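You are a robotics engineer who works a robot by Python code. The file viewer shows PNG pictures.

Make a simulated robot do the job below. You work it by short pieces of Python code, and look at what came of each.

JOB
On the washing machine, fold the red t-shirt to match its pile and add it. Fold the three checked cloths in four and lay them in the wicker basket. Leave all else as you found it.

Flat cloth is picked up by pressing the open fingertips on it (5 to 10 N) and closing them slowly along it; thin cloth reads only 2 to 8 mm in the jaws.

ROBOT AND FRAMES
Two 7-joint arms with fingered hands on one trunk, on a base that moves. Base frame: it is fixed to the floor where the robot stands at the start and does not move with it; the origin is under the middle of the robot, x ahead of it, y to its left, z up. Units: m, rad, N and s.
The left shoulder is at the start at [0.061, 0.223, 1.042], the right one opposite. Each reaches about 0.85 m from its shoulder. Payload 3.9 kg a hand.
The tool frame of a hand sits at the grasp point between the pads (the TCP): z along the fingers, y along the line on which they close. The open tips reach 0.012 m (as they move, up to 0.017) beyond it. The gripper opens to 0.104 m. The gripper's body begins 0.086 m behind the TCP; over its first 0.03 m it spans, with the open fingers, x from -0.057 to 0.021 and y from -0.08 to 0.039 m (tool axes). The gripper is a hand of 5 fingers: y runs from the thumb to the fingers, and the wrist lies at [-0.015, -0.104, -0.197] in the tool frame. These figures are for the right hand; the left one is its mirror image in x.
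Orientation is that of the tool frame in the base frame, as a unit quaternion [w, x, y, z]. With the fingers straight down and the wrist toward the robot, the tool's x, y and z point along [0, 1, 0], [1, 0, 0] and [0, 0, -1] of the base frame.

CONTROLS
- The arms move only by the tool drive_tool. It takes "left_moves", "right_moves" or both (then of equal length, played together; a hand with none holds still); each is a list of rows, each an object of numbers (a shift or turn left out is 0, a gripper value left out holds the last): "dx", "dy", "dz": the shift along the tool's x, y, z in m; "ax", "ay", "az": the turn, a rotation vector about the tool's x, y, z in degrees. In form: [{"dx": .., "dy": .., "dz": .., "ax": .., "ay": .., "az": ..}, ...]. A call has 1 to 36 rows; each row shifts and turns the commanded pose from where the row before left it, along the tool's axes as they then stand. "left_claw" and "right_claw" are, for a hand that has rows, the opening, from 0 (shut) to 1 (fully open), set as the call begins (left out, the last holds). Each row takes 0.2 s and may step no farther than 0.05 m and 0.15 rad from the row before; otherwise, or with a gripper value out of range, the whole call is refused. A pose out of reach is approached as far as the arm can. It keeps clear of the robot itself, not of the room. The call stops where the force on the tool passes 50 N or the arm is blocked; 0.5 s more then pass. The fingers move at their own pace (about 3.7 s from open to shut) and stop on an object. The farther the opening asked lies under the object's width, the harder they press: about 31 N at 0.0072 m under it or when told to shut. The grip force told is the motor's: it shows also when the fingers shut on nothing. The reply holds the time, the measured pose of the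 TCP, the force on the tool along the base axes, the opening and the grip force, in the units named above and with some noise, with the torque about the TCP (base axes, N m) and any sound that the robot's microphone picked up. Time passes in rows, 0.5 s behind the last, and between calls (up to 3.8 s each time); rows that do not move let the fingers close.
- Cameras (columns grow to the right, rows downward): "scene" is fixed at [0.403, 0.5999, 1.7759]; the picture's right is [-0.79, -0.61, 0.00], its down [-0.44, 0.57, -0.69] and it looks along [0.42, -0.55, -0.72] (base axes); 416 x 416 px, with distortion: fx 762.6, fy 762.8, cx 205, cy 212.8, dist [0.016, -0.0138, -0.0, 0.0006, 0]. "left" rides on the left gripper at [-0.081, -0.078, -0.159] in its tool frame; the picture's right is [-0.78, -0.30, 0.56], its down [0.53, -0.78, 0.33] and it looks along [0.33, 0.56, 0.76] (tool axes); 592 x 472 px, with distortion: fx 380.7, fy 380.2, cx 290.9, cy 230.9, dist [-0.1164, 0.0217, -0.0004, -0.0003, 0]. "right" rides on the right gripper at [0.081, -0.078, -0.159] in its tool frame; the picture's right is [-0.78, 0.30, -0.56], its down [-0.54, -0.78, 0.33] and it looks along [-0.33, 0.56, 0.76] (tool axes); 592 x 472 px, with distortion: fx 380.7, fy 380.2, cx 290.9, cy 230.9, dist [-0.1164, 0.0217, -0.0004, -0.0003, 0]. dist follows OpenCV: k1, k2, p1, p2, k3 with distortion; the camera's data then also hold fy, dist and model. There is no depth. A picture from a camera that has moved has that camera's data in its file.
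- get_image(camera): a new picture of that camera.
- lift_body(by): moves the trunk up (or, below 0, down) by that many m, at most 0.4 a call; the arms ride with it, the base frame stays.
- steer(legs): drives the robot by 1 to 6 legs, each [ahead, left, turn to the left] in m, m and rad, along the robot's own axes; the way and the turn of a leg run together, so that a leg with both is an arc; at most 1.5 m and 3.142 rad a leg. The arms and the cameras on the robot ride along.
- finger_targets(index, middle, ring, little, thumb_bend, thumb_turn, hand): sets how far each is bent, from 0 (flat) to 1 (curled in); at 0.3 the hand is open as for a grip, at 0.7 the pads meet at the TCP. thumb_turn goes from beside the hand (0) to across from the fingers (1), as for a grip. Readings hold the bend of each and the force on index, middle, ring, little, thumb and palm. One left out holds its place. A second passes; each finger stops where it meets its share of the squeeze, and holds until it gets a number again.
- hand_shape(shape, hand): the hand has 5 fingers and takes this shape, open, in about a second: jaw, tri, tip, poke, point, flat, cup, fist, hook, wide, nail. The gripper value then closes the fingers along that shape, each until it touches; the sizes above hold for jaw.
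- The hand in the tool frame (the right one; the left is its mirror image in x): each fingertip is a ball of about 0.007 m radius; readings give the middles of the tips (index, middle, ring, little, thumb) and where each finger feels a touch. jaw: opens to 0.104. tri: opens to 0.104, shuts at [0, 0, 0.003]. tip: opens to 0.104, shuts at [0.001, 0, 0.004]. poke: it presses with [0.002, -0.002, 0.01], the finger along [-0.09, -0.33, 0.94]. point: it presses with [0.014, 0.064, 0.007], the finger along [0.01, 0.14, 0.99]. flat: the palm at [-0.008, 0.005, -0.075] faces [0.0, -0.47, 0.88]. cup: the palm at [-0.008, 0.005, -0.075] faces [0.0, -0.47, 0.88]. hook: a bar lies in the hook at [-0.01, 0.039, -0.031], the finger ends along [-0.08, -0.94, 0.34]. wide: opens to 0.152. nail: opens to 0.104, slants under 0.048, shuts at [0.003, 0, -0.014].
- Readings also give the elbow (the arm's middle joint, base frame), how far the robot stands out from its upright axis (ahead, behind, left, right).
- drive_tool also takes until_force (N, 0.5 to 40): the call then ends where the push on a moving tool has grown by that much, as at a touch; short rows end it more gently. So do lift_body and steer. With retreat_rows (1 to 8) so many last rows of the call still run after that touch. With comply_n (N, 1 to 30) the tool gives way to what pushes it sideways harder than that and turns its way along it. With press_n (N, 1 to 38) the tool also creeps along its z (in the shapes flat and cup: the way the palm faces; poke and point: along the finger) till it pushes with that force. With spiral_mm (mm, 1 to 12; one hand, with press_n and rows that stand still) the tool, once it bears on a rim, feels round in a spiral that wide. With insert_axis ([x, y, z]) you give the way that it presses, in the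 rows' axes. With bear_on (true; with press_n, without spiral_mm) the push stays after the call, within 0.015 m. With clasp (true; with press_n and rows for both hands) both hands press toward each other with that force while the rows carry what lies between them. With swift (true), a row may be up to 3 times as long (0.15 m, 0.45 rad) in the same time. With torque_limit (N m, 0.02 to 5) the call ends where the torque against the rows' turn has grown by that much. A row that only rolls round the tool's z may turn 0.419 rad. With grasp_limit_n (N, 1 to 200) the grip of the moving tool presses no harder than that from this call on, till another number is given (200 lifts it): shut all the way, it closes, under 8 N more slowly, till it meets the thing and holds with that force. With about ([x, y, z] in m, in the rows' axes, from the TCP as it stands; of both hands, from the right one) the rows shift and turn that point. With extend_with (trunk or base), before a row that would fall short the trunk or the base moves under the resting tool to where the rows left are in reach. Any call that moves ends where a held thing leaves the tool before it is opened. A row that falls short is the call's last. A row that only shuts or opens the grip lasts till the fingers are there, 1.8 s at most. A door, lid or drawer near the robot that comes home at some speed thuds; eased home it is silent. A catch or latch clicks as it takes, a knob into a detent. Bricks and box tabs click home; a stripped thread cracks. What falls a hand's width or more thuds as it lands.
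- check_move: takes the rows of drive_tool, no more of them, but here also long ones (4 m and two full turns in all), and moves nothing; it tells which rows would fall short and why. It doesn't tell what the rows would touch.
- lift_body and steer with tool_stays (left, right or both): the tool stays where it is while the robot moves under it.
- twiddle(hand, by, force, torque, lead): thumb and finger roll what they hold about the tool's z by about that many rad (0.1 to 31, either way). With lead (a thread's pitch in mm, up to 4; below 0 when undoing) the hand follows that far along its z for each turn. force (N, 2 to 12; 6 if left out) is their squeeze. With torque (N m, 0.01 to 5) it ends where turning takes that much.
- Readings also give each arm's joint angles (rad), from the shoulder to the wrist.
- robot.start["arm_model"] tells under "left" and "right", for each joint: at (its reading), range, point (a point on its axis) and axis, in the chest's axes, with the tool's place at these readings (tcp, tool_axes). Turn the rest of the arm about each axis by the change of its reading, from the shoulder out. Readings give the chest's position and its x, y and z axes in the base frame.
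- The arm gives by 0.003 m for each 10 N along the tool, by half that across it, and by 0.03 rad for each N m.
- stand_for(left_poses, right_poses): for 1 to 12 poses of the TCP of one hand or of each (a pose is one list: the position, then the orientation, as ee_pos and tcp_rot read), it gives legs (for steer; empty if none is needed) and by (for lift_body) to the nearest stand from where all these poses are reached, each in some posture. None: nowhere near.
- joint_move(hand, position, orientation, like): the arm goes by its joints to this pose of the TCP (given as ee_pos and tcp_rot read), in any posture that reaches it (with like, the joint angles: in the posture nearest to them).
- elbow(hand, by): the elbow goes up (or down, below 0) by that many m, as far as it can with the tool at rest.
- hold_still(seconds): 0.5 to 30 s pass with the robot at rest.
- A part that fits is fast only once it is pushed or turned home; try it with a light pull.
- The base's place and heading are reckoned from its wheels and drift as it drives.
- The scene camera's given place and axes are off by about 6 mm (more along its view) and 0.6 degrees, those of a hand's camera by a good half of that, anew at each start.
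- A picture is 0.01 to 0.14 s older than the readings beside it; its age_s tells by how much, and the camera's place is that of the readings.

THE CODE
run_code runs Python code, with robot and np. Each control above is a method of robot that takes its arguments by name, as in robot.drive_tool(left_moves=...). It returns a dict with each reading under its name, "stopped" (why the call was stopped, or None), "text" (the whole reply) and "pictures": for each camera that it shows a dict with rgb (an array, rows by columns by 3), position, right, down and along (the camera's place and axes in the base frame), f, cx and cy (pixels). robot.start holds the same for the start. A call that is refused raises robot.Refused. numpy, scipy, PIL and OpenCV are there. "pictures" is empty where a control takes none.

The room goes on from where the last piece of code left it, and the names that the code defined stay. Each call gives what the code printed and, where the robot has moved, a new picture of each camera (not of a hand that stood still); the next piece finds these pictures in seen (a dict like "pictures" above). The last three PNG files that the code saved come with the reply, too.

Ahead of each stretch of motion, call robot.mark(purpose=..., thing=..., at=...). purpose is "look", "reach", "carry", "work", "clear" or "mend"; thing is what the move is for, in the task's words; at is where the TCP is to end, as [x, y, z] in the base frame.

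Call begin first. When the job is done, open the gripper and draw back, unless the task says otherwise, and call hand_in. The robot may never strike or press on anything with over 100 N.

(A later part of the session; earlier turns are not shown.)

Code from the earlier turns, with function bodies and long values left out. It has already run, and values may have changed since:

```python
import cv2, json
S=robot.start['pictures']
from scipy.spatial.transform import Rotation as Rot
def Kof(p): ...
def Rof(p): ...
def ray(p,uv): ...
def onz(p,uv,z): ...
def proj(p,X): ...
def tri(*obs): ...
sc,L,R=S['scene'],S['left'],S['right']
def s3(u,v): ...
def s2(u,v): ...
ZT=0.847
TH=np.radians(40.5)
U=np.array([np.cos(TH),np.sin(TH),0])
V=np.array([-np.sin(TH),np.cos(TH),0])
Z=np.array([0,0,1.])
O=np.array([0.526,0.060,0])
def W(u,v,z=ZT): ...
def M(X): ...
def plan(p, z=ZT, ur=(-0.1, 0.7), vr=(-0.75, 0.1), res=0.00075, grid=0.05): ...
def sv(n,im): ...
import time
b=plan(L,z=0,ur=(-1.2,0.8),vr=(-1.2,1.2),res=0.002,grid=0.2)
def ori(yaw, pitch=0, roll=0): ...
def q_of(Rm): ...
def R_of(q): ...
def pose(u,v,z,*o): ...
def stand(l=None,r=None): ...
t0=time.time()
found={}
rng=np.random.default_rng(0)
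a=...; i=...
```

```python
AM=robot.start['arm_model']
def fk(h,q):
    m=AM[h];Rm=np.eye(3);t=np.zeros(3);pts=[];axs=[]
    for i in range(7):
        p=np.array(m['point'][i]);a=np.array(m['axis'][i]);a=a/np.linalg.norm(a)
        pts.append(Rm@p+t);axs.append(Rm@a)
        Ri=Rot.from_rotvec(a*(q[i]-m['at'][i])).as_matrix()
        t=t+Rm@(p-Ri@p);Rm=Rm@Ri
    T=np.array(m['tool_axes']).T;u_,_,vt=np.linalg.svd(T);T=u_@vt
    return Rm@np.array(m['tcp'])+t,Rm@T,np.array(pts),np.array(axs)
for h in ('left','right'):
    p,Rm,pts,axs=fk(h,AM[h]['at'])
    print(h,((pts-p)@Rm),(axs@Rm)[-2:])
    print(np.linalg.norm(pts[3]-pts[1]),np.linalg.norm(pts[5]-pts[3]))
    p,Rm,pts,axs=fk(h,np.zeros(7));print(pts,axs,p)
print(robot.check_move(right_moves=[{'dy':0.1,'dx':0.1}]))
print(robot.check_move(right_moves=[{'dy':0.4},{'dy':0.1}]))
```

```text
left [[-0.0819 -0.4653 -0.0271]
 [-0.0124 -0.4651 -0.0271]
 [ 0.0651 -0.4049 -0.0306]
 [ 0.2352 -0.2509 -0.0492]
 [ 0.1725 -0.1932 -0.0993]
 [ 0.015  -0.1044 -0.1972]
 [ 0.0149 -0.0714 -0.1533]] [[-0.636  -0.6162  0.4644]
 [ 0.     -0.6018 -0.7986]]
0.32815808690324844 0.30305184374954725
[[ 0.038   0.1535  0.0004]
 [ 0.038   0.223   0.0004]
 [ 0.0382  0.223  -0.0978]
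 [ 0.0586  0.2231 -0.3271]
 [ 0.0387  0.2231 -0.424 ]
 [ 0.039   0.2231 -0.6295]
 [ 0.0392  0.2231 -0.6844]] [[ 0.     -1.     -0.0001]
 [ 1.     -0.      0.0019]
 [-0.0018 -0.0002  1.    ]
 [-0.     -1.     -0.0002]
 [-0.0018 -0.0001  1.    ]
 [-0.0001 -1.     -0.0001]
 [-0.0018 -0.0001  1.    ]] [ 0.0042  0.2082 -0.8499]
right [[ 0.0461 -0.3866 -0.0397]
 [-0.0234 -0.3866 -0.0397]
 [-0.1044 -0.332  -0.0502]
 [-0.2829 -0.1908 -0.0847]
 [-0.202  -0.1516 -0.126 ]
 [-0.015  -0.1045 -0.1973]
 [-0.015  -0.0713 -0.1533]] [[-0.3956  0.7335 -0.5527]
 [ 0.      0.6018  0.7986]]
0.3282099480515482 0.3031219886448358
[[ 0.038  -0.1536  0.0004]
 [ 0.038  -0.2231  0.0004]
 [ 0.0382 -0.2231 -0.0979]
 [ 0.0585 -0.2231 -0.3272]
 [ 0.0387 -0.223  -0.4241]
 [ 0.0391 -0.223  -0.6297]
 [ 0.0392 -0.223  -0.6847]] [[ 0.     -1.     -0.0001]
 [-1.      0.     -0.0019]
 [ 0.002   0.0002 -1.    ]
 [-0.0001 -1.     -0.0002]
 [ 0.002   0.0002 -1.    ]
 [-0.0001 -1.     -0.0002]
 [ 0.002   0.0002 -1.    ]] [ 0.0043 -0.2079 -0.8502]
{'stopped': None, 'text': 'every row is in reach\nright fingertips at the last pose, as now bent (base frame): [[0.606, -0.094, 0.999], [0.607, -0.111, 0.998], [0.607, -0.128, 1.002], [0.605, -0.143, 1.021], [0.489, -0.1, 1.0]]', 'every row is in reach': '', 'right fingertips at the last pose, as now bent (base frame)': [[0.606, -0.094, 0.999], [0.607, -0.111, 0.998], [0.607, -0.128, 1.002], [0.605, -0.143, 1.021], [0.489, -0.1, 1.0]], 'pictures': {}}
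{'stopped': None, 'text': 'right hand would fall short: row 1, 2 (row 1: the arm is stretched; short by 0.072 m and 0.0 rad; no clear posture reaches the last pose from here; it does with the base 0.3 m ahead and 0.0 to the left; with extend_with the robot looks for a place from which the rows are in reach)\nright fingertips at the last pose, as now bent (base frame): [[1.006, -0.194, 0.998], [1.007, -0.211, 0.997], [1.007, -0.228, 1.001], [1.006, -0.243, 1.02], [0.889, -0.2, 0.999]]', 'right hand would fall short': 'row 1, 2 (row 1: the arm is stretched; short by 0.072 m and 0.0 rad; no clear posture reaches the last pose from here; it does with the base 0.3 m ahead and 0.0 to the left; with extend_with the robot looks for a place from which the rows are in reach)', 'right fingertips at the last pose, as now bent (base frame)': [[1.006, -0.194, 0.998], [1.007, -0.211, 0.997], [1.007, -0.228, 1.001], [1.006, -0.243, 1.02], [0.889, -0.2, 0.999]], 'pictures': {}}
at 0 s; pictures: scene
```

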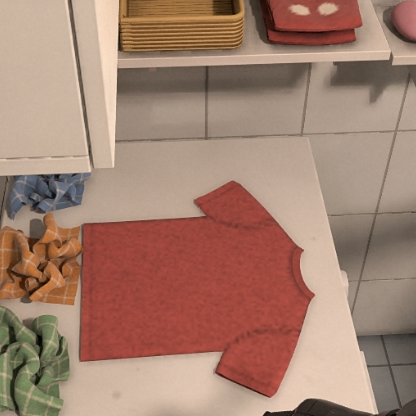

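```python
from scipy.interpolate import PchipInterpolator, CubicSpline
ST=dict(robot.start)
LOG=[]
def upd(r):
    for k,v in r.items():
        if k not in('pictures',): ST[k]=v
    LOG.append({k:v for k,v in r.items() if k!='pictures'})
    return r
def cur(h): return np.array(ST[h+'_ee_pos'],float),R_of(ST[h+'_tcp_rot'])
def chest(): 
    A=np.array(ST['chest axes']).T;u_,_,vt=np.linalg.svd(A);return np.array(ST['chest position']),u_@vt
def ik(h,p,Rm,q0,ch=None,it=40,elb=None):
    cp,cR=ch or chest();pt=cR.T@(p-cp);Rt=cR.T@Rm;q=np.array(q0,float);rg=np.array(AM[h]['range'])
    for i in range(it):
        x,Rx,pts,axs=fk(h,q)
        e=np.r_[pt-x,0.3*Rot.from_matrix(Rt@Rx.T).as_rotvec()]
        J=np.vstack([np.cross(axs,x-pts).T,0.3*axs.T])
        Jp=J.T@np.linalg.inv(J@J.T+1e-4*np.eye(6));dq=Jp@e
        ez=0
        if elb is not None:
            je=np.r_[(np.cross(axs[:3],pts[3]-pts[:3])@cR.T)[:,2],np.zeros(4)]
            n=np.linalg.svd(J)[2][-1];g=je@n;ez=elb-(cR@pts[3]+cp)[2]
            dq=dq+n*np.clip(ez*g/(g*g+1e-3),-0.15,0.15)
        if np.linalg.norm(e)<2e-4 and abs(ez)<0.003: break
        dq*=min(1,0.3/np.abs(dq).max());q=np.clip(q+dq,rg[:,0]+0.02,rg[:,1]-0.02)
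    return q,np.linalg.norm(e)
BOX={'machine':([0,-0.59,0],[0.55,0,ZT-0.001]),'rwall':([-3,-2,0],[3,-0.72,3]),'bwall':([0.575,-3,0],[2,3,3]),
 'shelf1':([-0.085,-0.72,1.065],[0.45,-0.50,1.092]),'pile':([-0.05,-0.72,1.09],[0.11,-0.52,1.135]),'basket':([0.14,-0.72,1.09],[0.36,-0.52,1.17]),
 'shelf2':([-0.8,-0.72,1.02],[-0.11,-0.555,1.15]),'cupboard':([0.31,-0.72,1.30],[0.6,0.01,2]),'sink':([0.14,0.18,0],[0.6,0.9,0.88])}
def bd(P,b):
    lo,hi=np.array(b[0]),np.array(b[1]);d=np.maximum(lo-P,P-hi);return np.linalg.norm(np.maximum(d,0),axis=1)+np.minimum(d.max(1),0)
def MM(X): X=np.array(X)-O;return np.c_[X@U,X@V,X[:,2]]
def spheres(h,q,ch=None,op=0.3):
    cp,cR=ch or chest();x,Rx,pts,axs=fk(h,q);pts=pts@cR.T+cp;x=cR@x+cp;Rx=cR@Rx;s=1 if h=='right' else -1
    out=[]
    for t in np.linspace(0.3,1,4): out.append((pts[1]+(pts[3]-pts[1])*t,0.06,'upper'))
    for t in np.linspace(0.2,1,5): out.append((pts[3]+(pts[5]-pts[3])*t,0.05,'fore'))
    g=0.007+0.052*op
    for c,r,n in [([-0.015,-0.07,-0.15],0.042,'flange'),([-0.018,-0.03,-0.105],0.04,'palm'),([0.0,0.02,-0.075],0.022,'knuck'),([-0.04,0.02,-0.08],0.02,'knuck'),([0.0,-0.04,-0.06],0.02,'thumbbase'),
                  ([0.081,-0.085,-0.17],0.028,'cam'),([0.006,max(g,0.03),-0.035],0.012,'fing'),([-0.043,max(g,0.03),-0.04],0.012,'fing'),([0.006,g,0.003],0.007,'tip'),([-0.011,g,0.004],0.007,'tip'),([-0.028,g,0],0.007,'tip'),([-0.043,g,-0.015],0.007,'tip'),([0,-g,0.003],0.007,'tip')]:
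        out.append((x+Rx@(np.array(c)*[s,1,1]),r,n))
    return out
def clear(h,q,ch=None,op=0.3,skip=()):
    sp=spheres(h,q,ch,op);P=MM([a[0] for a in sp]);r=np.array([a[1] for a in sp]);res=[]
    for n,b in BOX.items():
        if n in skip: continue
        d=bd(P,b)-r
        if n=='machine': d=d+np.array([1. if a[2] in('tip','fing') else 0 for a in sp])
        i=d.argmin();res.append((round(float(d[i]),3),n,sp[i][2]))
    return min(res)
def armgap(ql,qr,ch=None):
    a=spheres('left',ql,ch);b=spheres('right',qr,ch)
    return min((round(float(np.linalg.norm(x[0]-y[0])-x[1]-y[1]),3),x[2],y[2]) for x in a for y in b)
def dense(wps,ts=None,N=200):
    P=np.array([w[0] for w in wps]);Rs=[w[1] for w in wps]
    rv=[np.zeros(3)]
    ref=Rs[len(Rs)//2] if len(Rs)>2 else Rs[0]
    rv=np.array([Rot.from_matrix(r@ref.T).as_rotvec() for r in Rs])
    if ts is None:
        d=np.maximum(np.linalg.norm(np.diff(P,axis=0),axis=1),np.linalg.norm(np.diff(rv,axis=0),axis=1)/3)+1e-4
        ts=np.r_[0,np.cumsum(d)]
    ts=np.array(ts,float);ts=ts/ts[-1]
    f=PchipInterpolator(ts,np.c_[P,rv])
    return lambda s:(f(s)[:3],Rot.from_rotvec(f(s)[3:]).as_matrix()@ref)
def ease(n,a=0.25):
    t=(np.arange(n)+.5)/n;w=np.minimum(1,np.minimum(t,1-t)/a+0.1);return np.cumsum(w)/w.sum()
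def torows(start,poses):
    p,Rm=start;rows=[]
    for p2,R2 in poses:
        d=Rm.T@(p2-p);a=np.degrees(Rot.from_matrix(Rm.T@R2).as_rotvec())
        rows.append(dict(zip(['dx','dy','dz','ax','ay','az'],[round(float(x),5) for x in np.r_[d,a]])));p,Rm=p2,R2
    return rows
def stepmax(rows):
    a=np.array([[r[k] for k in['dx','dy','dz','ax','ay','az']] for r in rows]);return np.linalg.norm(a[:,:3],axis=1).max(),np.radians(np.linalg.norm(a[:,3:],axis=1).max())
def mk(left=None,right=None,v=0.04,w=0.14,n=None,ts=None):
    fs={h:dense([cur(h)]+wp,ts) for h,wp in(('left',left),('right',right)) if wp}
    for n_ in range(n or 2,120):
        ps={h:[f(s) for s in ease(n_)] for h,f in fs.items()};rows={h:torows(cur(h),ps[h]) for h in ps}
        if all(stepmax(r)[0]<=v and stepmax(r)[1]<=w for r in rows.values()): break
    return ps,rows
def sim(ps,op=0.3,skip=(),verbose=True,ch=None,q0=None):
    qs={h:np.array((q0 or {}).get(h,ST[h+'_joint angles'])) for h in('left','right')};worst={h:(9,) for h in ps};err={h:0 for h in ps};gap=(9,)
    for i in range(len(next(iter(ps.values())))):
        for h in ps:
            qs[h],e=ik(h,*ps[h][i],qs[h],ch);err[h]=max(err[h],e);worst[h]=min(worst[h],clear(h,qs[h],ch,op,skip)+(i,))
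        gap=min(gap,armgap(qs['left'],qs['right'],ch)+(i,))
    if verbose:
        cp,cR=ch or chest()
        for h in ps: print(' sim',h,'n',len(ps[h]),'err %.4f'%err[h],worst[h],'q',np.round(qs[h],2),'elbow',np.round(M(cR@fk(h,qs[h])[2][3]+cp),3))
        print(' gap',gap)
    return qs
def chk(rows):
    a=robot.check_move(**{h+'_moves':r[:36] for h,r in rows.items()});t=a['text'].split('\n');print(' check:',[x for x in t if 'fingertips' not in x]);return 'every row is in reach' in a['text']
def show(r=None):
    print('t',ST['time_s'],'stopped',ST.get('stopped'))
    for h in('left','right'):
        p,Rm=cur(h);print(' ',h,'M',np.round(M(p),4),'F',ST[h+'_wrist_force'],'w',ST[h+'_gripper_width'],'g',ST[h+'_grasp_force'],'ff',ST[h+'_finger forces'],'elb',np.round(M(ST[h+'_elbow']),3),'q',np.round(ST[h+'_joint angles'],2),clear(h,ST[h+'_joint angles']))
    if r is not None:
        for l in r['text'].split('\n'):
            if not any(l.startswith(x) for x in('left_','right_','time_s','trunk','robot x','stands','chest')): print('  >',l)
def run(rows,**kw):
    n=len(next(iter(rows.values())))
    for i in range(0,n,36):
        r=upd(robot.drive_tool(**{h+'_moves':x[i:i+36] for h,x in rows.items()},**kw))
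        if r['stopped']: break
    return r
def P(u,v,z,*o): return (W(u,v,z),ori(*o))
def camat(h,p,Rm):
    s=1 if h=='right' else -1;p0,R0=np.array(robot.start[h+'_ee_pos']),R_of(robot.start[h+'_tcp_rot']);c=dict(S[h])
    c['position']=p+Rm@(R0.T@(S[h]['position']-p0))
    for k in('right','down','along'): c[k]=Rm@(R0.T@S[h][k])
    return c
def preview(h,pp,extra=()):
    c=camat(h,*pp);im=(S[h]['rgb']*0.5).astype('u1').copy()
    for n,b in list(BOX.items())+list(extra):
        if 'wall' in n: continue
        (u0,v0,z0),(u1,v1,z1)=b;z=z0 if n=='cupboard' else z1
        cs=[W(u0,v0,z),W(u1,v0,z),W(u1,v1,z),W(u0,v1,z),W(u0,v0,z)]
        for a,b_ in zip(cs[:-1],cs[1:]):
            X=a+(b_-a)*np.linspace(0,1,60)[:,None];Xc=(X-c['position'])@Rof(c).T;ok=(Xc[:,2]>0.02)&(np.hypot(Xc[:,0],Xc[:,1])<1.4*Xc[:,2])
            if ok.any():
                for x in proj(c,X[ok]): cv2.circle(im,tuple(int(t) for t in x),1,{'pile':(255,0,0),'basket':(255,255,0)}.get(n,(0,255,255)),-1)
    return im
print(M(cur('right')[0]),M(cur('left')[0]))
ims=[preview('right',P(*a)) for a in[(-0.08,-0.40,1.26,-40),(-0.05,-0.42,1.27,-55),(-0.1,-0.35,1.25,-60,0),(-0.03,-0.45,1.28,-50,10)]]
sv('a.png',np.vstack([np.hstack(ims[:2]),np.hstack(ims[2:])]))
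```

```text
[-0.2268 -0.1477  1.0007] [0.1161 0.1328 1.0133]
at 0 s; pictures: a.png
```

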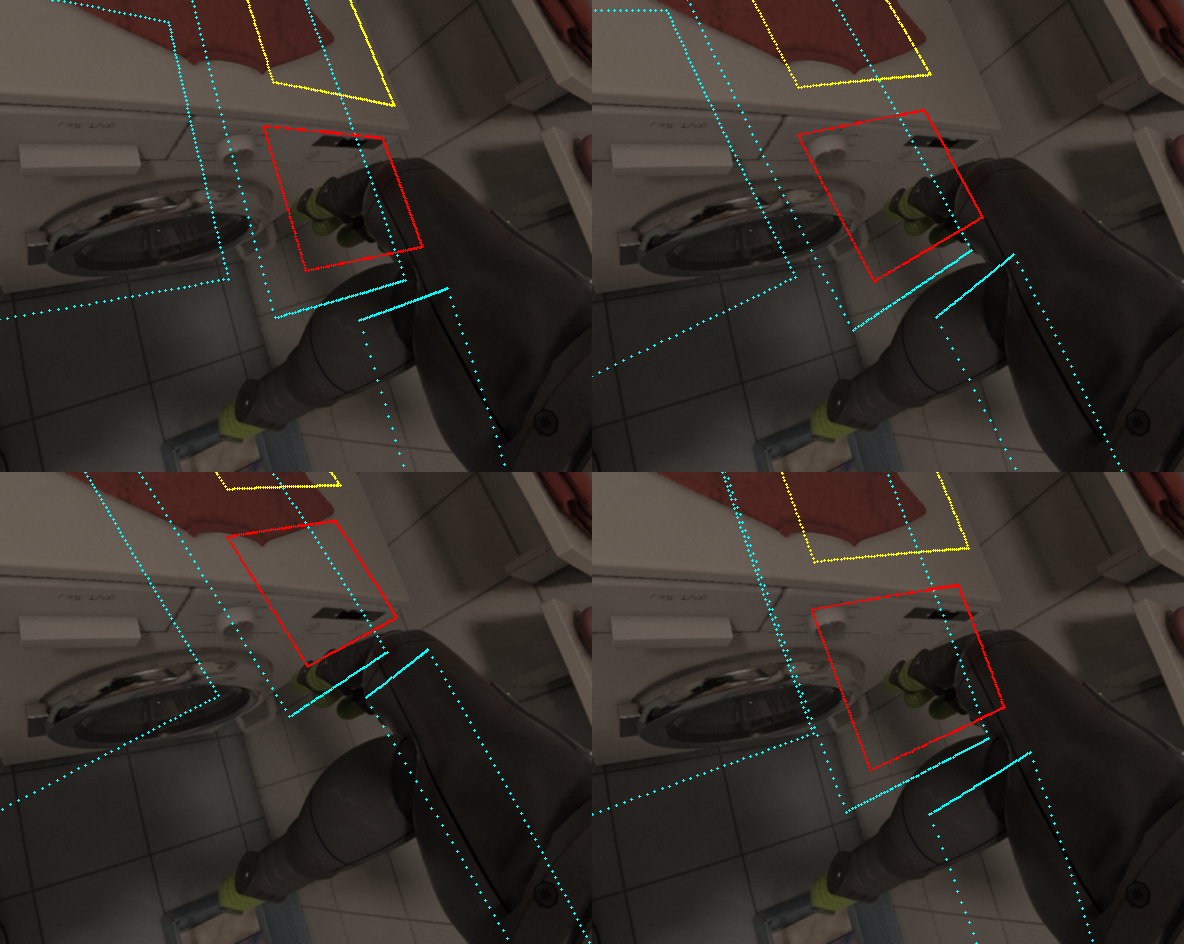

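```python
cands=[(-0.13,-0.32,1.22,-65,-15),(-0.10,-0.33,1.22,-65,-10),(-0.08,-0.33,1.23,-70,-15),(-0.10,-0.30,1.22,-75,-15)]
ims=[preview('right',P(*a)) for a in cands]
sv('a.png',np.vstack([np.hstack(ims[:2]),np.hstack(ims[2:])]))
for a in cands:
    ps,rows=mk(right=[P(*a)]);sim(ps,1);chk(rows)
a=robot.check_move(right_moves=rows['right']);print(a['text'])
p,Rm=P(*cands[-1]);print(p+np.array(ST['right_fingertips'])@Rm.T)
```

```text
sim right n 10 err 0.0002 (0.177, 'pile', 'tip', 9) q [ 2.28  0.53 -1.29  1.16  0.99 -1.73  0.85] elbow [-0.444 -0.189  1.194]
 gap (0.226, 'cam', 'cam', 1)
 check: ['every row is in reach']
 sim right n 10 err 0.0002 (0.157, 'pile', 'tip', 9) q [ 2.29  0.38 -1.32  0.85  1.02 -1.69  0.74] elbow [-0.404 -0.163  1.207]
 gap (0.224, 'cam', 'cam', 1)
 check: ['every row is in reach']
 sim right n 11 err 0.0001 (0.164, 'pile', 'tip', 9) q [ 2.3   0.31 -1.35  0.81  0.93 -1.66  0.82] elbow [-0.385 -0.149  1.213]
 gap (0.218, 'cam', 'cam', 2)
 check: ['every row is in reach']
 sim right n 10 err 0.0002 (0.186, 'pile', 'tip', 9) q [ 2.3   0.37 -1.37  1.03  0.93 -1.81  1.  ] elbow [-0.402 -0.161  1.21 ]
 gap (0.213, 'cam', 'cam', 3)
 check: ['every row is in reach']
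every row is in reach
right fingertips at the last pose, as now bent (base frame): [[0.694, -0.26, 1.233], [0.685, -0.275, 1.233], [0.675, -0.288, 1.237], [0.66, -0.297, 1.254], [0.597, -0.201, 1.204]]
[[ 0.6951 -0.2606  1.2318]
 [ 0.6866 -0.2749  1.2311]
 [ 0.6761 -0.2877  1.2352]
 [ 0.6612 -0.2963  1.253 ]
 [ 0.5992 -0.201   1.2026]]
at 0 s; pictures: scene, a.png
```

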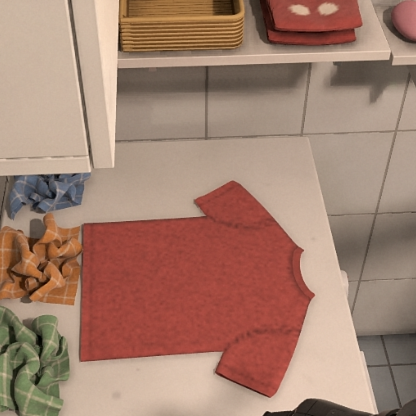

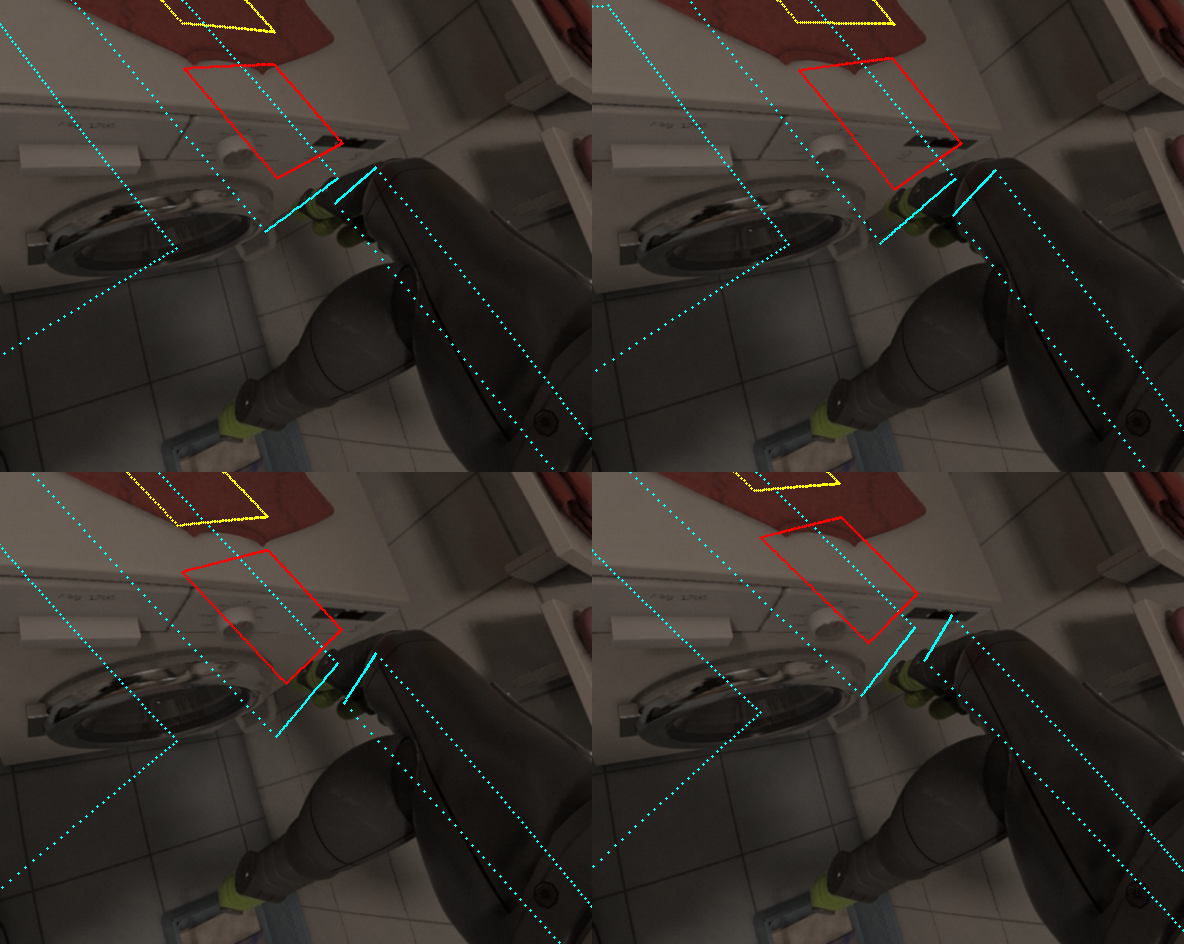

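```python
def mark(pu,th,at): robot.mark(purpose=pu,thing=th,at=[round(float(x),4) for x in at])
tg=P(-0.09,-0.33,1.22,-55,-18)
ps,rows=mk(right=[tg]);sim(ps,1)
if chk(rows):
    mark('look','pile of red t-shirts',tg[0])
    r=run(rows,right_claw=0.4);show(r);print(r['text'])
    PIC1=r['pictures']
    sv('a.png',cv2.resize(PIC1['right']['rgb'],None,fx=2,fy=2,interpolation=cv2.INTER_CUBIC))
```

```text
sim right n 10 err 0.0002 (0.16, 'pile', 'tip', 9) q [ 2.23  0.5  -1.26  1.08  1.   -1.56  0.7 ] elbow [-0.43  -0.188  1.186]
 gap (0.226, 'cam', 'cam', 1)
 check: ['every row is in reach']
t 3.0 stopped None
  left M [0.1163 0.1336 1.0131] F [0.1, -0.1, 0.0] w 0.1037 g 0.1 ff [0.0, 0.0, 0.0, 0.1, 0.1, 0.1] elb [0.076 0.477 1.064] q [ 1.81  0.91 -1.07  1.9   1.25 -1.69  0.88] (0.133, 'sink', 'tip')
  right M [-0.0908 -0.3293  1.2209] F [0.0, 0.5, -0.2] w 0.0422 g 0.1 ff [0.1, 0.0, 0.0, 0.0, 0.0, 0.1] elb [-0.431 -0.189  1.184] q [ 2.23  0.5  -1.23  1.09  0.99 -1.57  0.7 ] (0.185, 'pile', 'tip')
  > right joints allow a turn about the tool's z of: [1.047, -1.222]
time_s: 3.0
left_ee_pos: [0.5277, 0.2371, 1.0131]
left_tcp_rot: [-0.001, 0.706, 0.708, -0.001]
left_wrist_force: [0.1, -0.1, 0.0]
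left_wrist_torque: [0.01, 0.02, 0.0]
left_gripper_width: 0.1037
left_grasp_force: 0.1
left_shape: jaw
left_bend: [0.3, 0.3, 0.3, 0.3, 0.3, 0.97]
left_finger forces: [0.0, 0.0, 0.0, 0.1, 0.1, 0.1]
left_fingertips: [[-0.0061, 0.0578, 0.0033], [0.0115, 0.0591, 0.0035], [0.0281, 0.0593, 0.0005], [0.0433, 0.0567, -0.0188], [0.0003, -0.0591, 0.0015]]
left_joint angles: [1.808, 0.913, -1.073, 1.902, 1.246, -1.693, 0.883]
left_elbow: [0.274, 0.472, 1.064]
right_ee_pos: [0.6708, -0.2494, 1.2209]
right_tcp_rot: [0.122, 0.781, 0.605, 0.097]
right_wrist_force: [0.0, 0.5, -0.2]
right_wrist_torque: [-0.05, -0.03, -0.04]
right_gripper_width: 0.0422
right_grasp_force: 0.1
right_shape: jaw
right_bend: [0.54, 0.54, 0.54, 0.54, 0.53, 1.0]
right_finger forces: [0.1, 0.0, 0.0, 0.0, 0.0, 0.1]
right_fingertips: [[0.0064, 0.0281, 0.0041], [-0.0114, 0.0284, 0.004], [-0.0271, 0.0293, 0.0002], [-0.0423, 0.0307, -0.012], [0.0003, -0.0296, 0.0027]]
right_joint angles: [2.229, 0.501, -1.234, 1.091, 0.991, -1.574, 0.698]
right_elbow: [0.321, -0.364, 1.184]
right joints allow a turn about the tool's z of: [1.047, -1.222]
trunk travel left (down, up): [-0.167, 0.224]
robot x, y, heading: [-0.0002, -0.0005, -0.001]
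stands out: [0.72, 0.43, 0.55, 0.44]
chest position: [0.0243, 0.0004, 1.0484]
chest axes: [[0.9835, 0.0, -0.1806], [0.0, 1.0, -0.0004], [0.1806, 0.0004, 0.9835]]
Traceback (most recent call last):
  File "code11", line 9, in <module>
    sv('a.png',cv2.resize(PIC1['right']['rgb'],None,fx=2,fy=2,interpolation=cv2.INTER_CUBIC))
                          ~~~~^^^^^^^^^
KeyError: 'right'
at 3 s; pictures: scene, right
```

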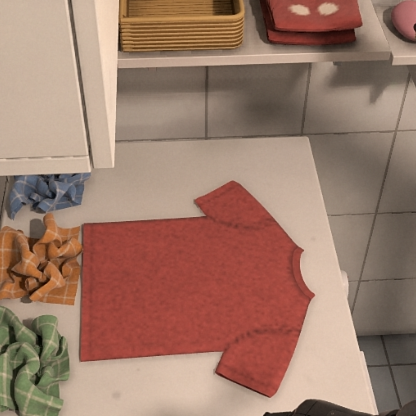

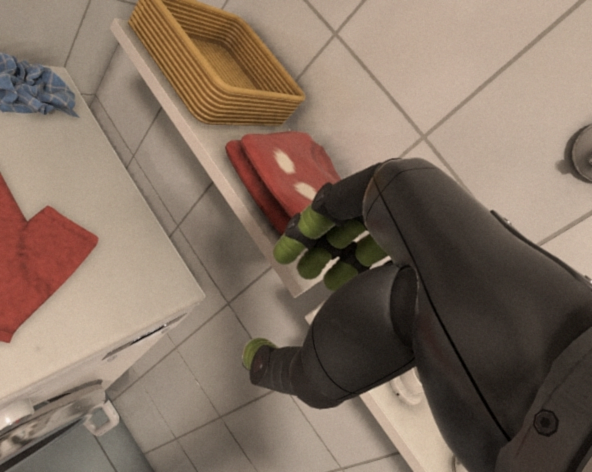

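```python
def img(c,n=1):
    ps=[robot.get_image(camera=c)['pictures'][c] for i in range(n)]
    p=dict(ps[-1]);p['rgb']=np.mean([x['rgb'].astype(float) for x in ps],0).round().astype('u1');return p
R1=img('right',4);SC0=img('scene',4)
print(ST['time_s'],robot.get_image(camera='scene').get('time_s'))
def crop(p,x0,y0,x1,y1,k=5): return cv2.resize(p['rgb'][y0:y1,x0:x1],None,fx=k,fy=k,interpolation=cv2.INTER_CUBIC)
sv('a.png',crop(R1,100,0,360,300,4))
sv('b.png',plan(R1,z=1.125,ur=(-0.15,0.45),vr=(-0.8,-0.4),res=0.0005))
sv('c.png',plan(SC0,z=1.125,ur=(-0.15,0.45),vr=(-0.8,-0.4),res=0.0005))
```

```text
3.0 None
at 3 s; pictures: a.png, b.png, c.png
```

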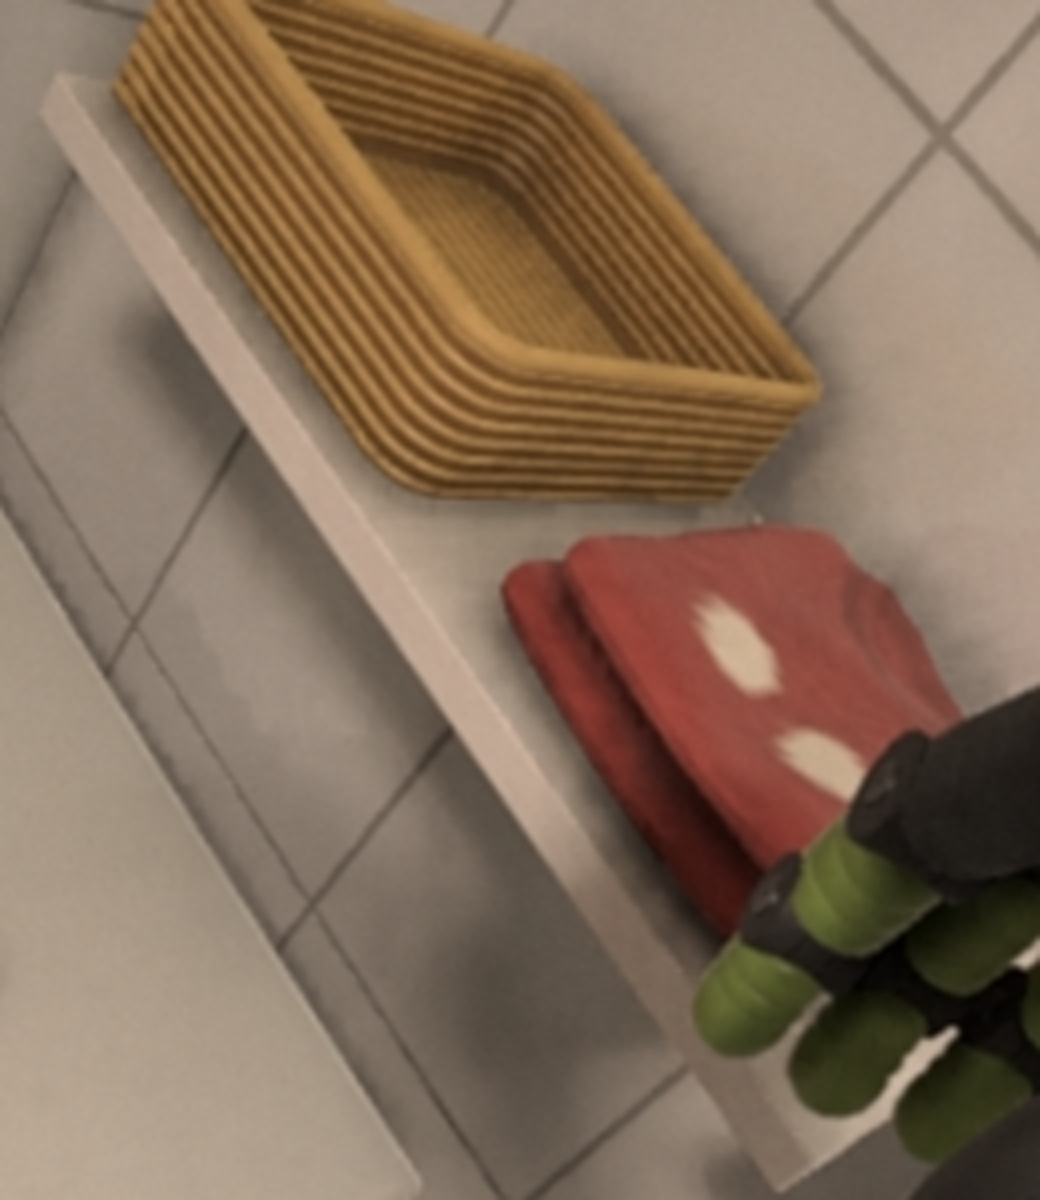

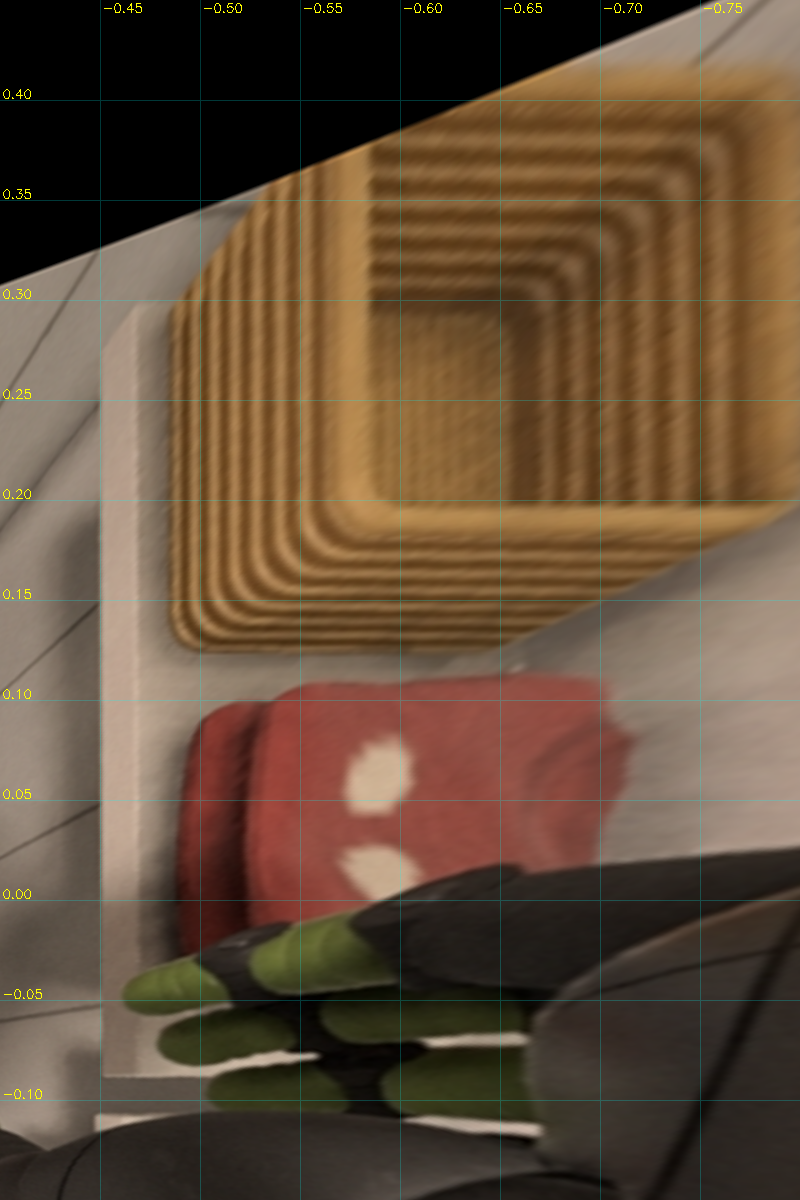

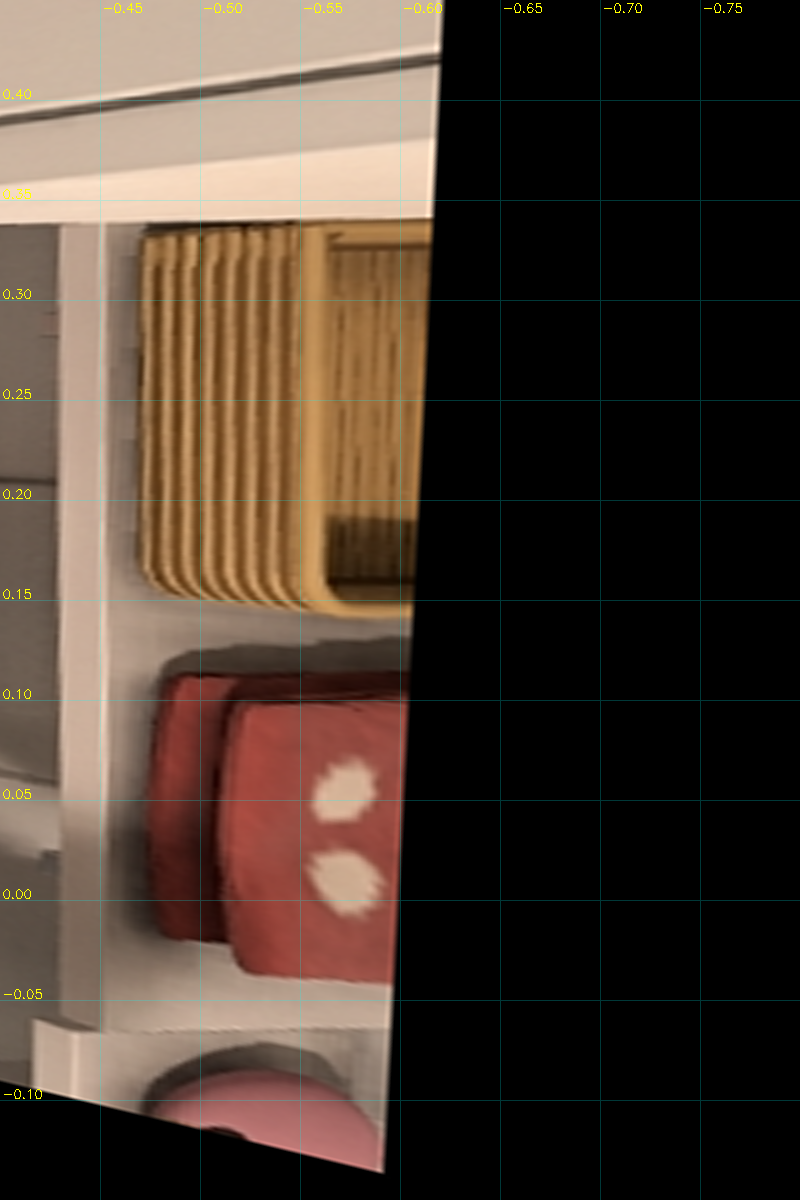

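```python
def Rz(a): return Rot.from_euler('z',a).as_matrix()
def basepose(): x,y,t=ST['robot x, y, heading'];return np.array([x,y,0.]),t
def chest_at(u,v,hd,dz=0):
    b,t=basepose();cp,cR=chest();b2=W(u,v,0);t2=TH+np.radians(hd);D=Rz(t2-t)
    return b2+D@(cp-b)+dz*Z,D@cR
def rotU(Rm,deg,ax=None): return Rot.from_rotvec((U if ax is None else ax)*np.radians(deg)).as_matrix()@Rm
def test(ch,seq,q0=None,op=0.3,elb=None):
    qs={h:np.array((q0 or {}).get(h,robot.start[h+'_joint angles'])) for h in('left','right')}
    for d in seq:
        s=''
        for h,pp in d.items():
            qs[h],e=ik(h,*pp,qs[h],ch,it=80,elb=(elb or {}).get(h));s+=' %s e%.3f %s q%s el%s |'%(h[0],e,clear(h,qs[h],ch,op),np.round(qs[h],1),np.round(M(ch[1]@fk(h,qs[h])[2][3]+ch[0]),2))
        print(s,armgap(qs['left'],qs['right'],ch))
    return qs
for hd in(-45,-52):
    ch=chest_at(-0.305,-0.012,hd);print(hd)
    seq=[dict(left=P(0.395,-0.365,0.86,-60),right=P(0.185,-0.44,0.86,-50)),
     dict(left=(W(0.395,-0.32,0.90),rotU(ori(-60),-20)),right=(W(0.185,-0.33,0.95),rotU(ori(-50),-15))),
     dict(left=(W(0.395,-0.28,0.875),rotU(ori(-60),-45)),right=(W(0.185,-0.225,0.875),rotU(ori(-50),-35))),
     dict(left=P(0.385,-0.14,0.86,20),right=P(0.165,-0.085,0.86,50)),
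     dict(left=(W(0.385,-0.23,0.875),rotU(ori(20),35)),right=(W(0.165,-0.30,0.875),rotU(ori(50),35)))]
    test(ch,seq)
print(rotU(ori(-60),-45)[:,2]@V)
```

```text
-45
 l e0.000 (0.054, 'machine', 'thumbbase') q[ 1.6  0.5 -1.2  0.9  1.2 -1.1  0.1] el[ 0.2  -0.01  1.01] | r e0.000 (0.035, 'shelf1', 'fore') q[ 1.7  0.1 -1.5  1.2  0.9 -1.4  1.2] el[-0.19 -0.45  1.04] | (0.034, 'cam', 'cam')
 l e0.000 (0.069, 'sink', 'upper') q[ 1.5  0.8 -1.   1.3  1.3 -0.9  0.2] el[0.22 0.1  0.98] | r e0.000 (0.071, 'shelf1', 'upper') q[ 1.9 -0.2 -1.5  1.3  0.9 -1.7  1.4] el[-0.14 -0.38  1.1 ] | (0.057, 'cam', 'cam')
 l e0.000 (-0.012, 'sink', 'upper') q[ 1.   1.  -0.8  1.4  1.8 -0.3 -0.2] el[0.19 0.18 0.93] | r e0.086 (0.035, 'machine', 'thumbbase') q[ 1.6 -0.4 -1.6  1.2  0.4 -2.   1.4] el[-0.11 -0.32  1.01] | (0.032, 'cam', 'cam')
 l e0.000 (0.035, 'sink', 'upper') q[ 1.3  0.8 -0.8  1.6  0.5 -2.   1.4] el[0.21 0.11 0.95] | r e0.000 (0.054, 'machine', 'thumbbase') q[ 1.6 -0.3 -1.4  1.3  1.5 -1.1 -0.2] el[-0.13 -0.36  1.01] | (0.025, 'fore', 'knuck')
 l e0.011 (0.049, 'machine', 'thumbbase') q[ 1.7  0.3 -1.4  0.7  0.5 -2.   1.2] el[ 0.17 -0.08  1.02] | r e0.000 (0.031, 'shelf1', 'fore') q[ 1.4  0.  -1.   0.8  2.1 -1.4 -0.9] el[-0.19 -0.43  0.95] | (0.044, 'fore', 'knuck')
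-52
 l e0.000 (0.054, 'machine', 'thumbbase') q[ 1.6  0.7 -1.2  1.1  1.2 -1.1  0.2] el[0.23 0.   1.  ] | r e0.000 (0.054, 'machine', 'thumbbase') q[ 1.7 -0.1 -1.5  1.   0.9 -1.3  1.1] el[-0.19 -0.41  1.04] | (0.034, 'cam', 'cam')
 l e0.000 (0.071, 'sink', 'upper') q[ 1.4  1.  -1.   1.4  1.3 -0.8  0.2] el[0.23 0.11 0.99] | r e0.000 (0.103, 'shelf1', 'upper') q[ 1.9 -0.3 -1.5  1.1  0.9 -1.6  1.3] el[-0.16 -0.35  1.1 ] | (0.057, 'cam', 'cam')
 l e0.000 (0.017, 'sink', 'upper') q[ 0.9  1.2 -0.8  1.5  2.  -0.2 -0.3] el[0.21 0.19 0.96] | r e0.169 (0.025, 'machine', 'thumbbase') q[ 1.6 -0.4 -1.6  1.1  0.3 -2.   1.3] el[-0.15 -0.34  0.99] | (0.053, 'cam', 'cam')
 l e0.000 (0.041, 'sink', 'upper') q[ 1.2  1.  -0.8  1.7  0.6 -2.   1.5] el[0.22 0.12 0.96] | r e0.020 (0.053, 'machine', 'thumbbase') q[ 1.7 -0.4 -1.4  1.1  1.6 -1.1 -0.3] el[-0.15 -0.34  1.02] | (0.044, 'fore', 'knuck')
 l e0.004 (0.05, 'machine', 'thumbbase') q[ 1.8  0.5 -1.9  1.   0.9 -2.   1.4] el[ 0.2  -0.07  1.06] | r e0.000 (0.031, 'shelf1', 'fore') q[ 1.5 -0.3 -1.   0.4  2.1 -1.5 -1.1] el[-0.17 -0.38  0.99] | (0.046, 'fore', 'knuck')
-0.7071067811865476
at 3 s; pictures: none, as the robot has not moved
```

```python
for hd,uv in((-30,(-0.30,-0.015)),(-37,(-0.30,-0.015))):
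    ch=chest_at(*uv,hd);print(hd)
    seq=[dict(left=P(0.395,-0.365,0.86,-50),right=P(0.18,-0.44,0.86,-35)),
     dict(left=(W(0.395,-0.32,0.90),rotU(ori(-50),-20)),right=(W(0.18,-0.33,0.95),rotU(ori(-30),-15))),
     dict(left=(W(0.395,-0.28,0.875),rotU(ori(-50),-45)),right=(W(0.18,-0.225,0.875),rotU(ori(-20),-30))),
     dict(left=P(0.385,-0.14,0.86,0),right=P(0.165,-0.085,0.86,50)),
     dict(left=(W(0.385,-0.23,0.875),rotU(ori(0),30)),right=(W(0.165,-0.30,0.875),rotU(ori(40),30)))]
    test(ch,seq)
```

```text
-30
 l e0.005 (0.052, 'machine', 'thumbbase') q[ 1.7 -0.1 -1.2  0.2  1.2 -1.  -0.1] el[ 0.12 -0.06  1.04] | r e0.000 (-0.024, 'shelf2', 'upper') q[ 1.7  0.6 -1.4  1.6  0.9 -1.4  1.1] el[-0.19 -0.52  1.03] | (0.064, 'cam', 'cam')
 l e0.000 (0.08, 'machine', 'thumbbase') q[ 1.6  0.4 -1.1  1.   1.2 -0.9  0.3] el[0.18 0.09 1.  ] | r e0.000 (-0.007, 'shelf1', 'upper') q[ 1.9  0.3 -1.5  1.7  0.9 -1.7  1.2] el[-0.12 -0.46  1.09] | (0.062, 'cam', 'knuck')
 l e0.000 (-0.019, 'sink', 'upper') q[ 1.3  0.6 -1.   1.3  1.4 -0.4  0.1] el[0.17 0.17 0.92] | r e0.000 (0.054, 'machine', 'thumbbase') q[ 1.8 -0.  -1.7  1.7  0.8 -1.8  1.3] el[-0.06 -0.38  1.07] | (0.05, 'cam', 'knuck')
 l e0.000 (0.035, 'sink', 'upper') q[ 1.5  0.6 -1.1  1.5  0.7 -1.7  1.2] el[0.19 0.15 0.97] | r e0.000 (0.035, 'shelf1', 'upper') q[ 1.7  0.1 -1.5  1.6  1.5 -1.   0.1] el[-0.08 -0.41  1.03] | (0.046, 'fore', 'knuck')
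 l e0.000 (0.061, 'machine', 'thumbbase') q[ 1.7 -0.1 -1.3  0.5  0.5 -1.7  0.8] el[ 0.12 -0.06  1.04] | r e0.000 (0.011, 'shelf2', 'upper') q[ 1.4  0.6 -1.2  1.4  2.1 -1.  -0.5] el[-0.2  -0.52  0.96] | (0.061, 'cam', 'knuck')
-37
 l e0.000 (0.054, 'machine', 'thumbbase') q[ 1.7  0.2 -1.2  0.7  1.1 -1.1  0.2] el[ 0.18 -0.02  1.02] | r e0.000 (-0.004, 'shelf2', 'upper') q[ 1.7  0.4 -1.4  1.5  0.9 -1.3  1.1] el[-0.2  -0.5   1.03] | (0.069, 'cam', 'cam')
 l e0.000 (0.076, 'sink', 'upper') q[ 1.5  0.6 -1.1  1.2  1.2 -0.9  0.4] el[0.21 0.09 0.99] | r e0.000 (0.019, 'shelf1', 'upper') q[ 1.9  0.1 -1.5  1.6  0.9 -1.6  1.2] el[-0.14 -0.44  1.09] | (0.062, 'cam', 'knuck')
 l e0.000 (-0.014, 'sink', 'upper') q[ 1.2  0.8 -1.   1.4  1.3 -0.4  0.3] el[0.19 0.18 0.93] | r e0.000 (0.054, 'machine', 'thumbbase') q[ 1.8 -0.2 -1.7  1.6  0.8 -1.7  1.2] el[-0.08 -0.36  1.07] | (0.05, 'cam', 'knuck')
 l e0.000 (0.025, 'sink', 'upper') q[ 1.4  0.7 -1.   1.6  0.7 -1.7  1.2] el[0.2  0.15 0.96] | r e0.000 (0.053, 'shelf1', 'upper') q[ 1.7 -0.1 -1.5  1.5  1.5 -1.   0. ] el[-0.1  -0.39  1.03] | (0.046, 'fore', 'knuck')
 l e0.000 (0.061, 'machine', 'thumbbase') q[ 1.7  0.2 -1.3  0.8  0.5 -1.9  0.9] el[ 0.17 -0.04  1.02] | r e0.000 (0.017, 'shelf1', 'fore') q[ 1.5  0.4 -1.2  1.2  2.1 -1.1 -0.5] el[-0.2  -0.49  0.96] | (0.061, 'cam', 'knuck')
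at 3 s; pictures: none, as the robot has not moved
```

```python
_sp=spheres
def spheres(h,q,ch=None,op=0.3):
    o=_sp(h,q,ch,op);o[3]=(o[3][0],0.072,'elbow');return o
dB=W(-0.303,-0.012,0)-basepose()[0];print(dB)
tl=P(0.385,-0.345,0.95,-50);tr=P(0.17,-0.405,0.95,-50)
ps,rows=mk(left=[(tl[0]-dB,tl[1])],right=[(tr[0]-dB,tr[1])],v=0.045)
qs=sim(ps,0.6);chk(rows)
cp,cR=chest()
for t in(0.3,0.6,1): print([clear(h,qs[h],(cp+dB*t,cR)) for h in qs])
ch=(cp+dB,cR)
test(ch,[dict(left=tl,right=tr),dict(left=P(0.395,-0.365,0.86,-50),right=P(0.18,-0.445,0.86,-50))],q0=qs)
sv('a.png',np.hstack([preview('left',tl),preview('right',tr)]))
```

```text
[ 0.3036 -0.1454  0.    ]
 sim left n 11 err 0.0002 (0.111, 'sink', 'elbow', 4) q [ 1.77  0.4  -1.17  0.89  1.14 -1.27  0.28] elbow [0.059 0.309 1.056]
 sim right n 11 err 0.0002 (0.144, 'machine', 'thumbbase', 10) q [ 1.84  0.17 -1.36  1.36  0.98 -1.64  1.27] elbow [-0.312 -0.151  1.076]
 gap (0.038, 'cam', 'cam', 8)
 check: ['every row is in reach']
[(0.108, 'sink', 'elbow'), (0.144, 'machine', 'thumbbase')]
[(0.107, 'cupboard', 'fore'), (0.144, 'machine', 'thumbbase')]
[(0.103, 'cupboard', 'fore'), (0.024, 'shelf2', 'elbow')]
 l e0.000 (0.103, 'cupboard', 'fore') q[ 1.8  0.4 -1.2  0.9  1.1 -1.3  0.3] el[0.2  0.   1.06] | r e0.000 (0.024, 'shelf2', 'elbow') q[ 1.8  0.2 -1.4  1.4  1.  -1.6  1.3] el[-0.18 -0.46  1.08] | (0.045, 'cam', 'cam')
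 l e0.000 (0.054, 'machine', 'thumbbase') q[ 1.6  0.3 -1.2  0.8  1.1 -1.1  0.3] el[ 0.19 -0.02  1.02] | r e0.000 (0.014, 'shelf2', 'elbow') q[ 1.7  0.2 -1.4  1.3  0.9 -1.5  1.3] el[-0.19 -0.47  1.03] | (0.038, 'cam', 'cam')
at 3 s; pictures: scene, a.png
```

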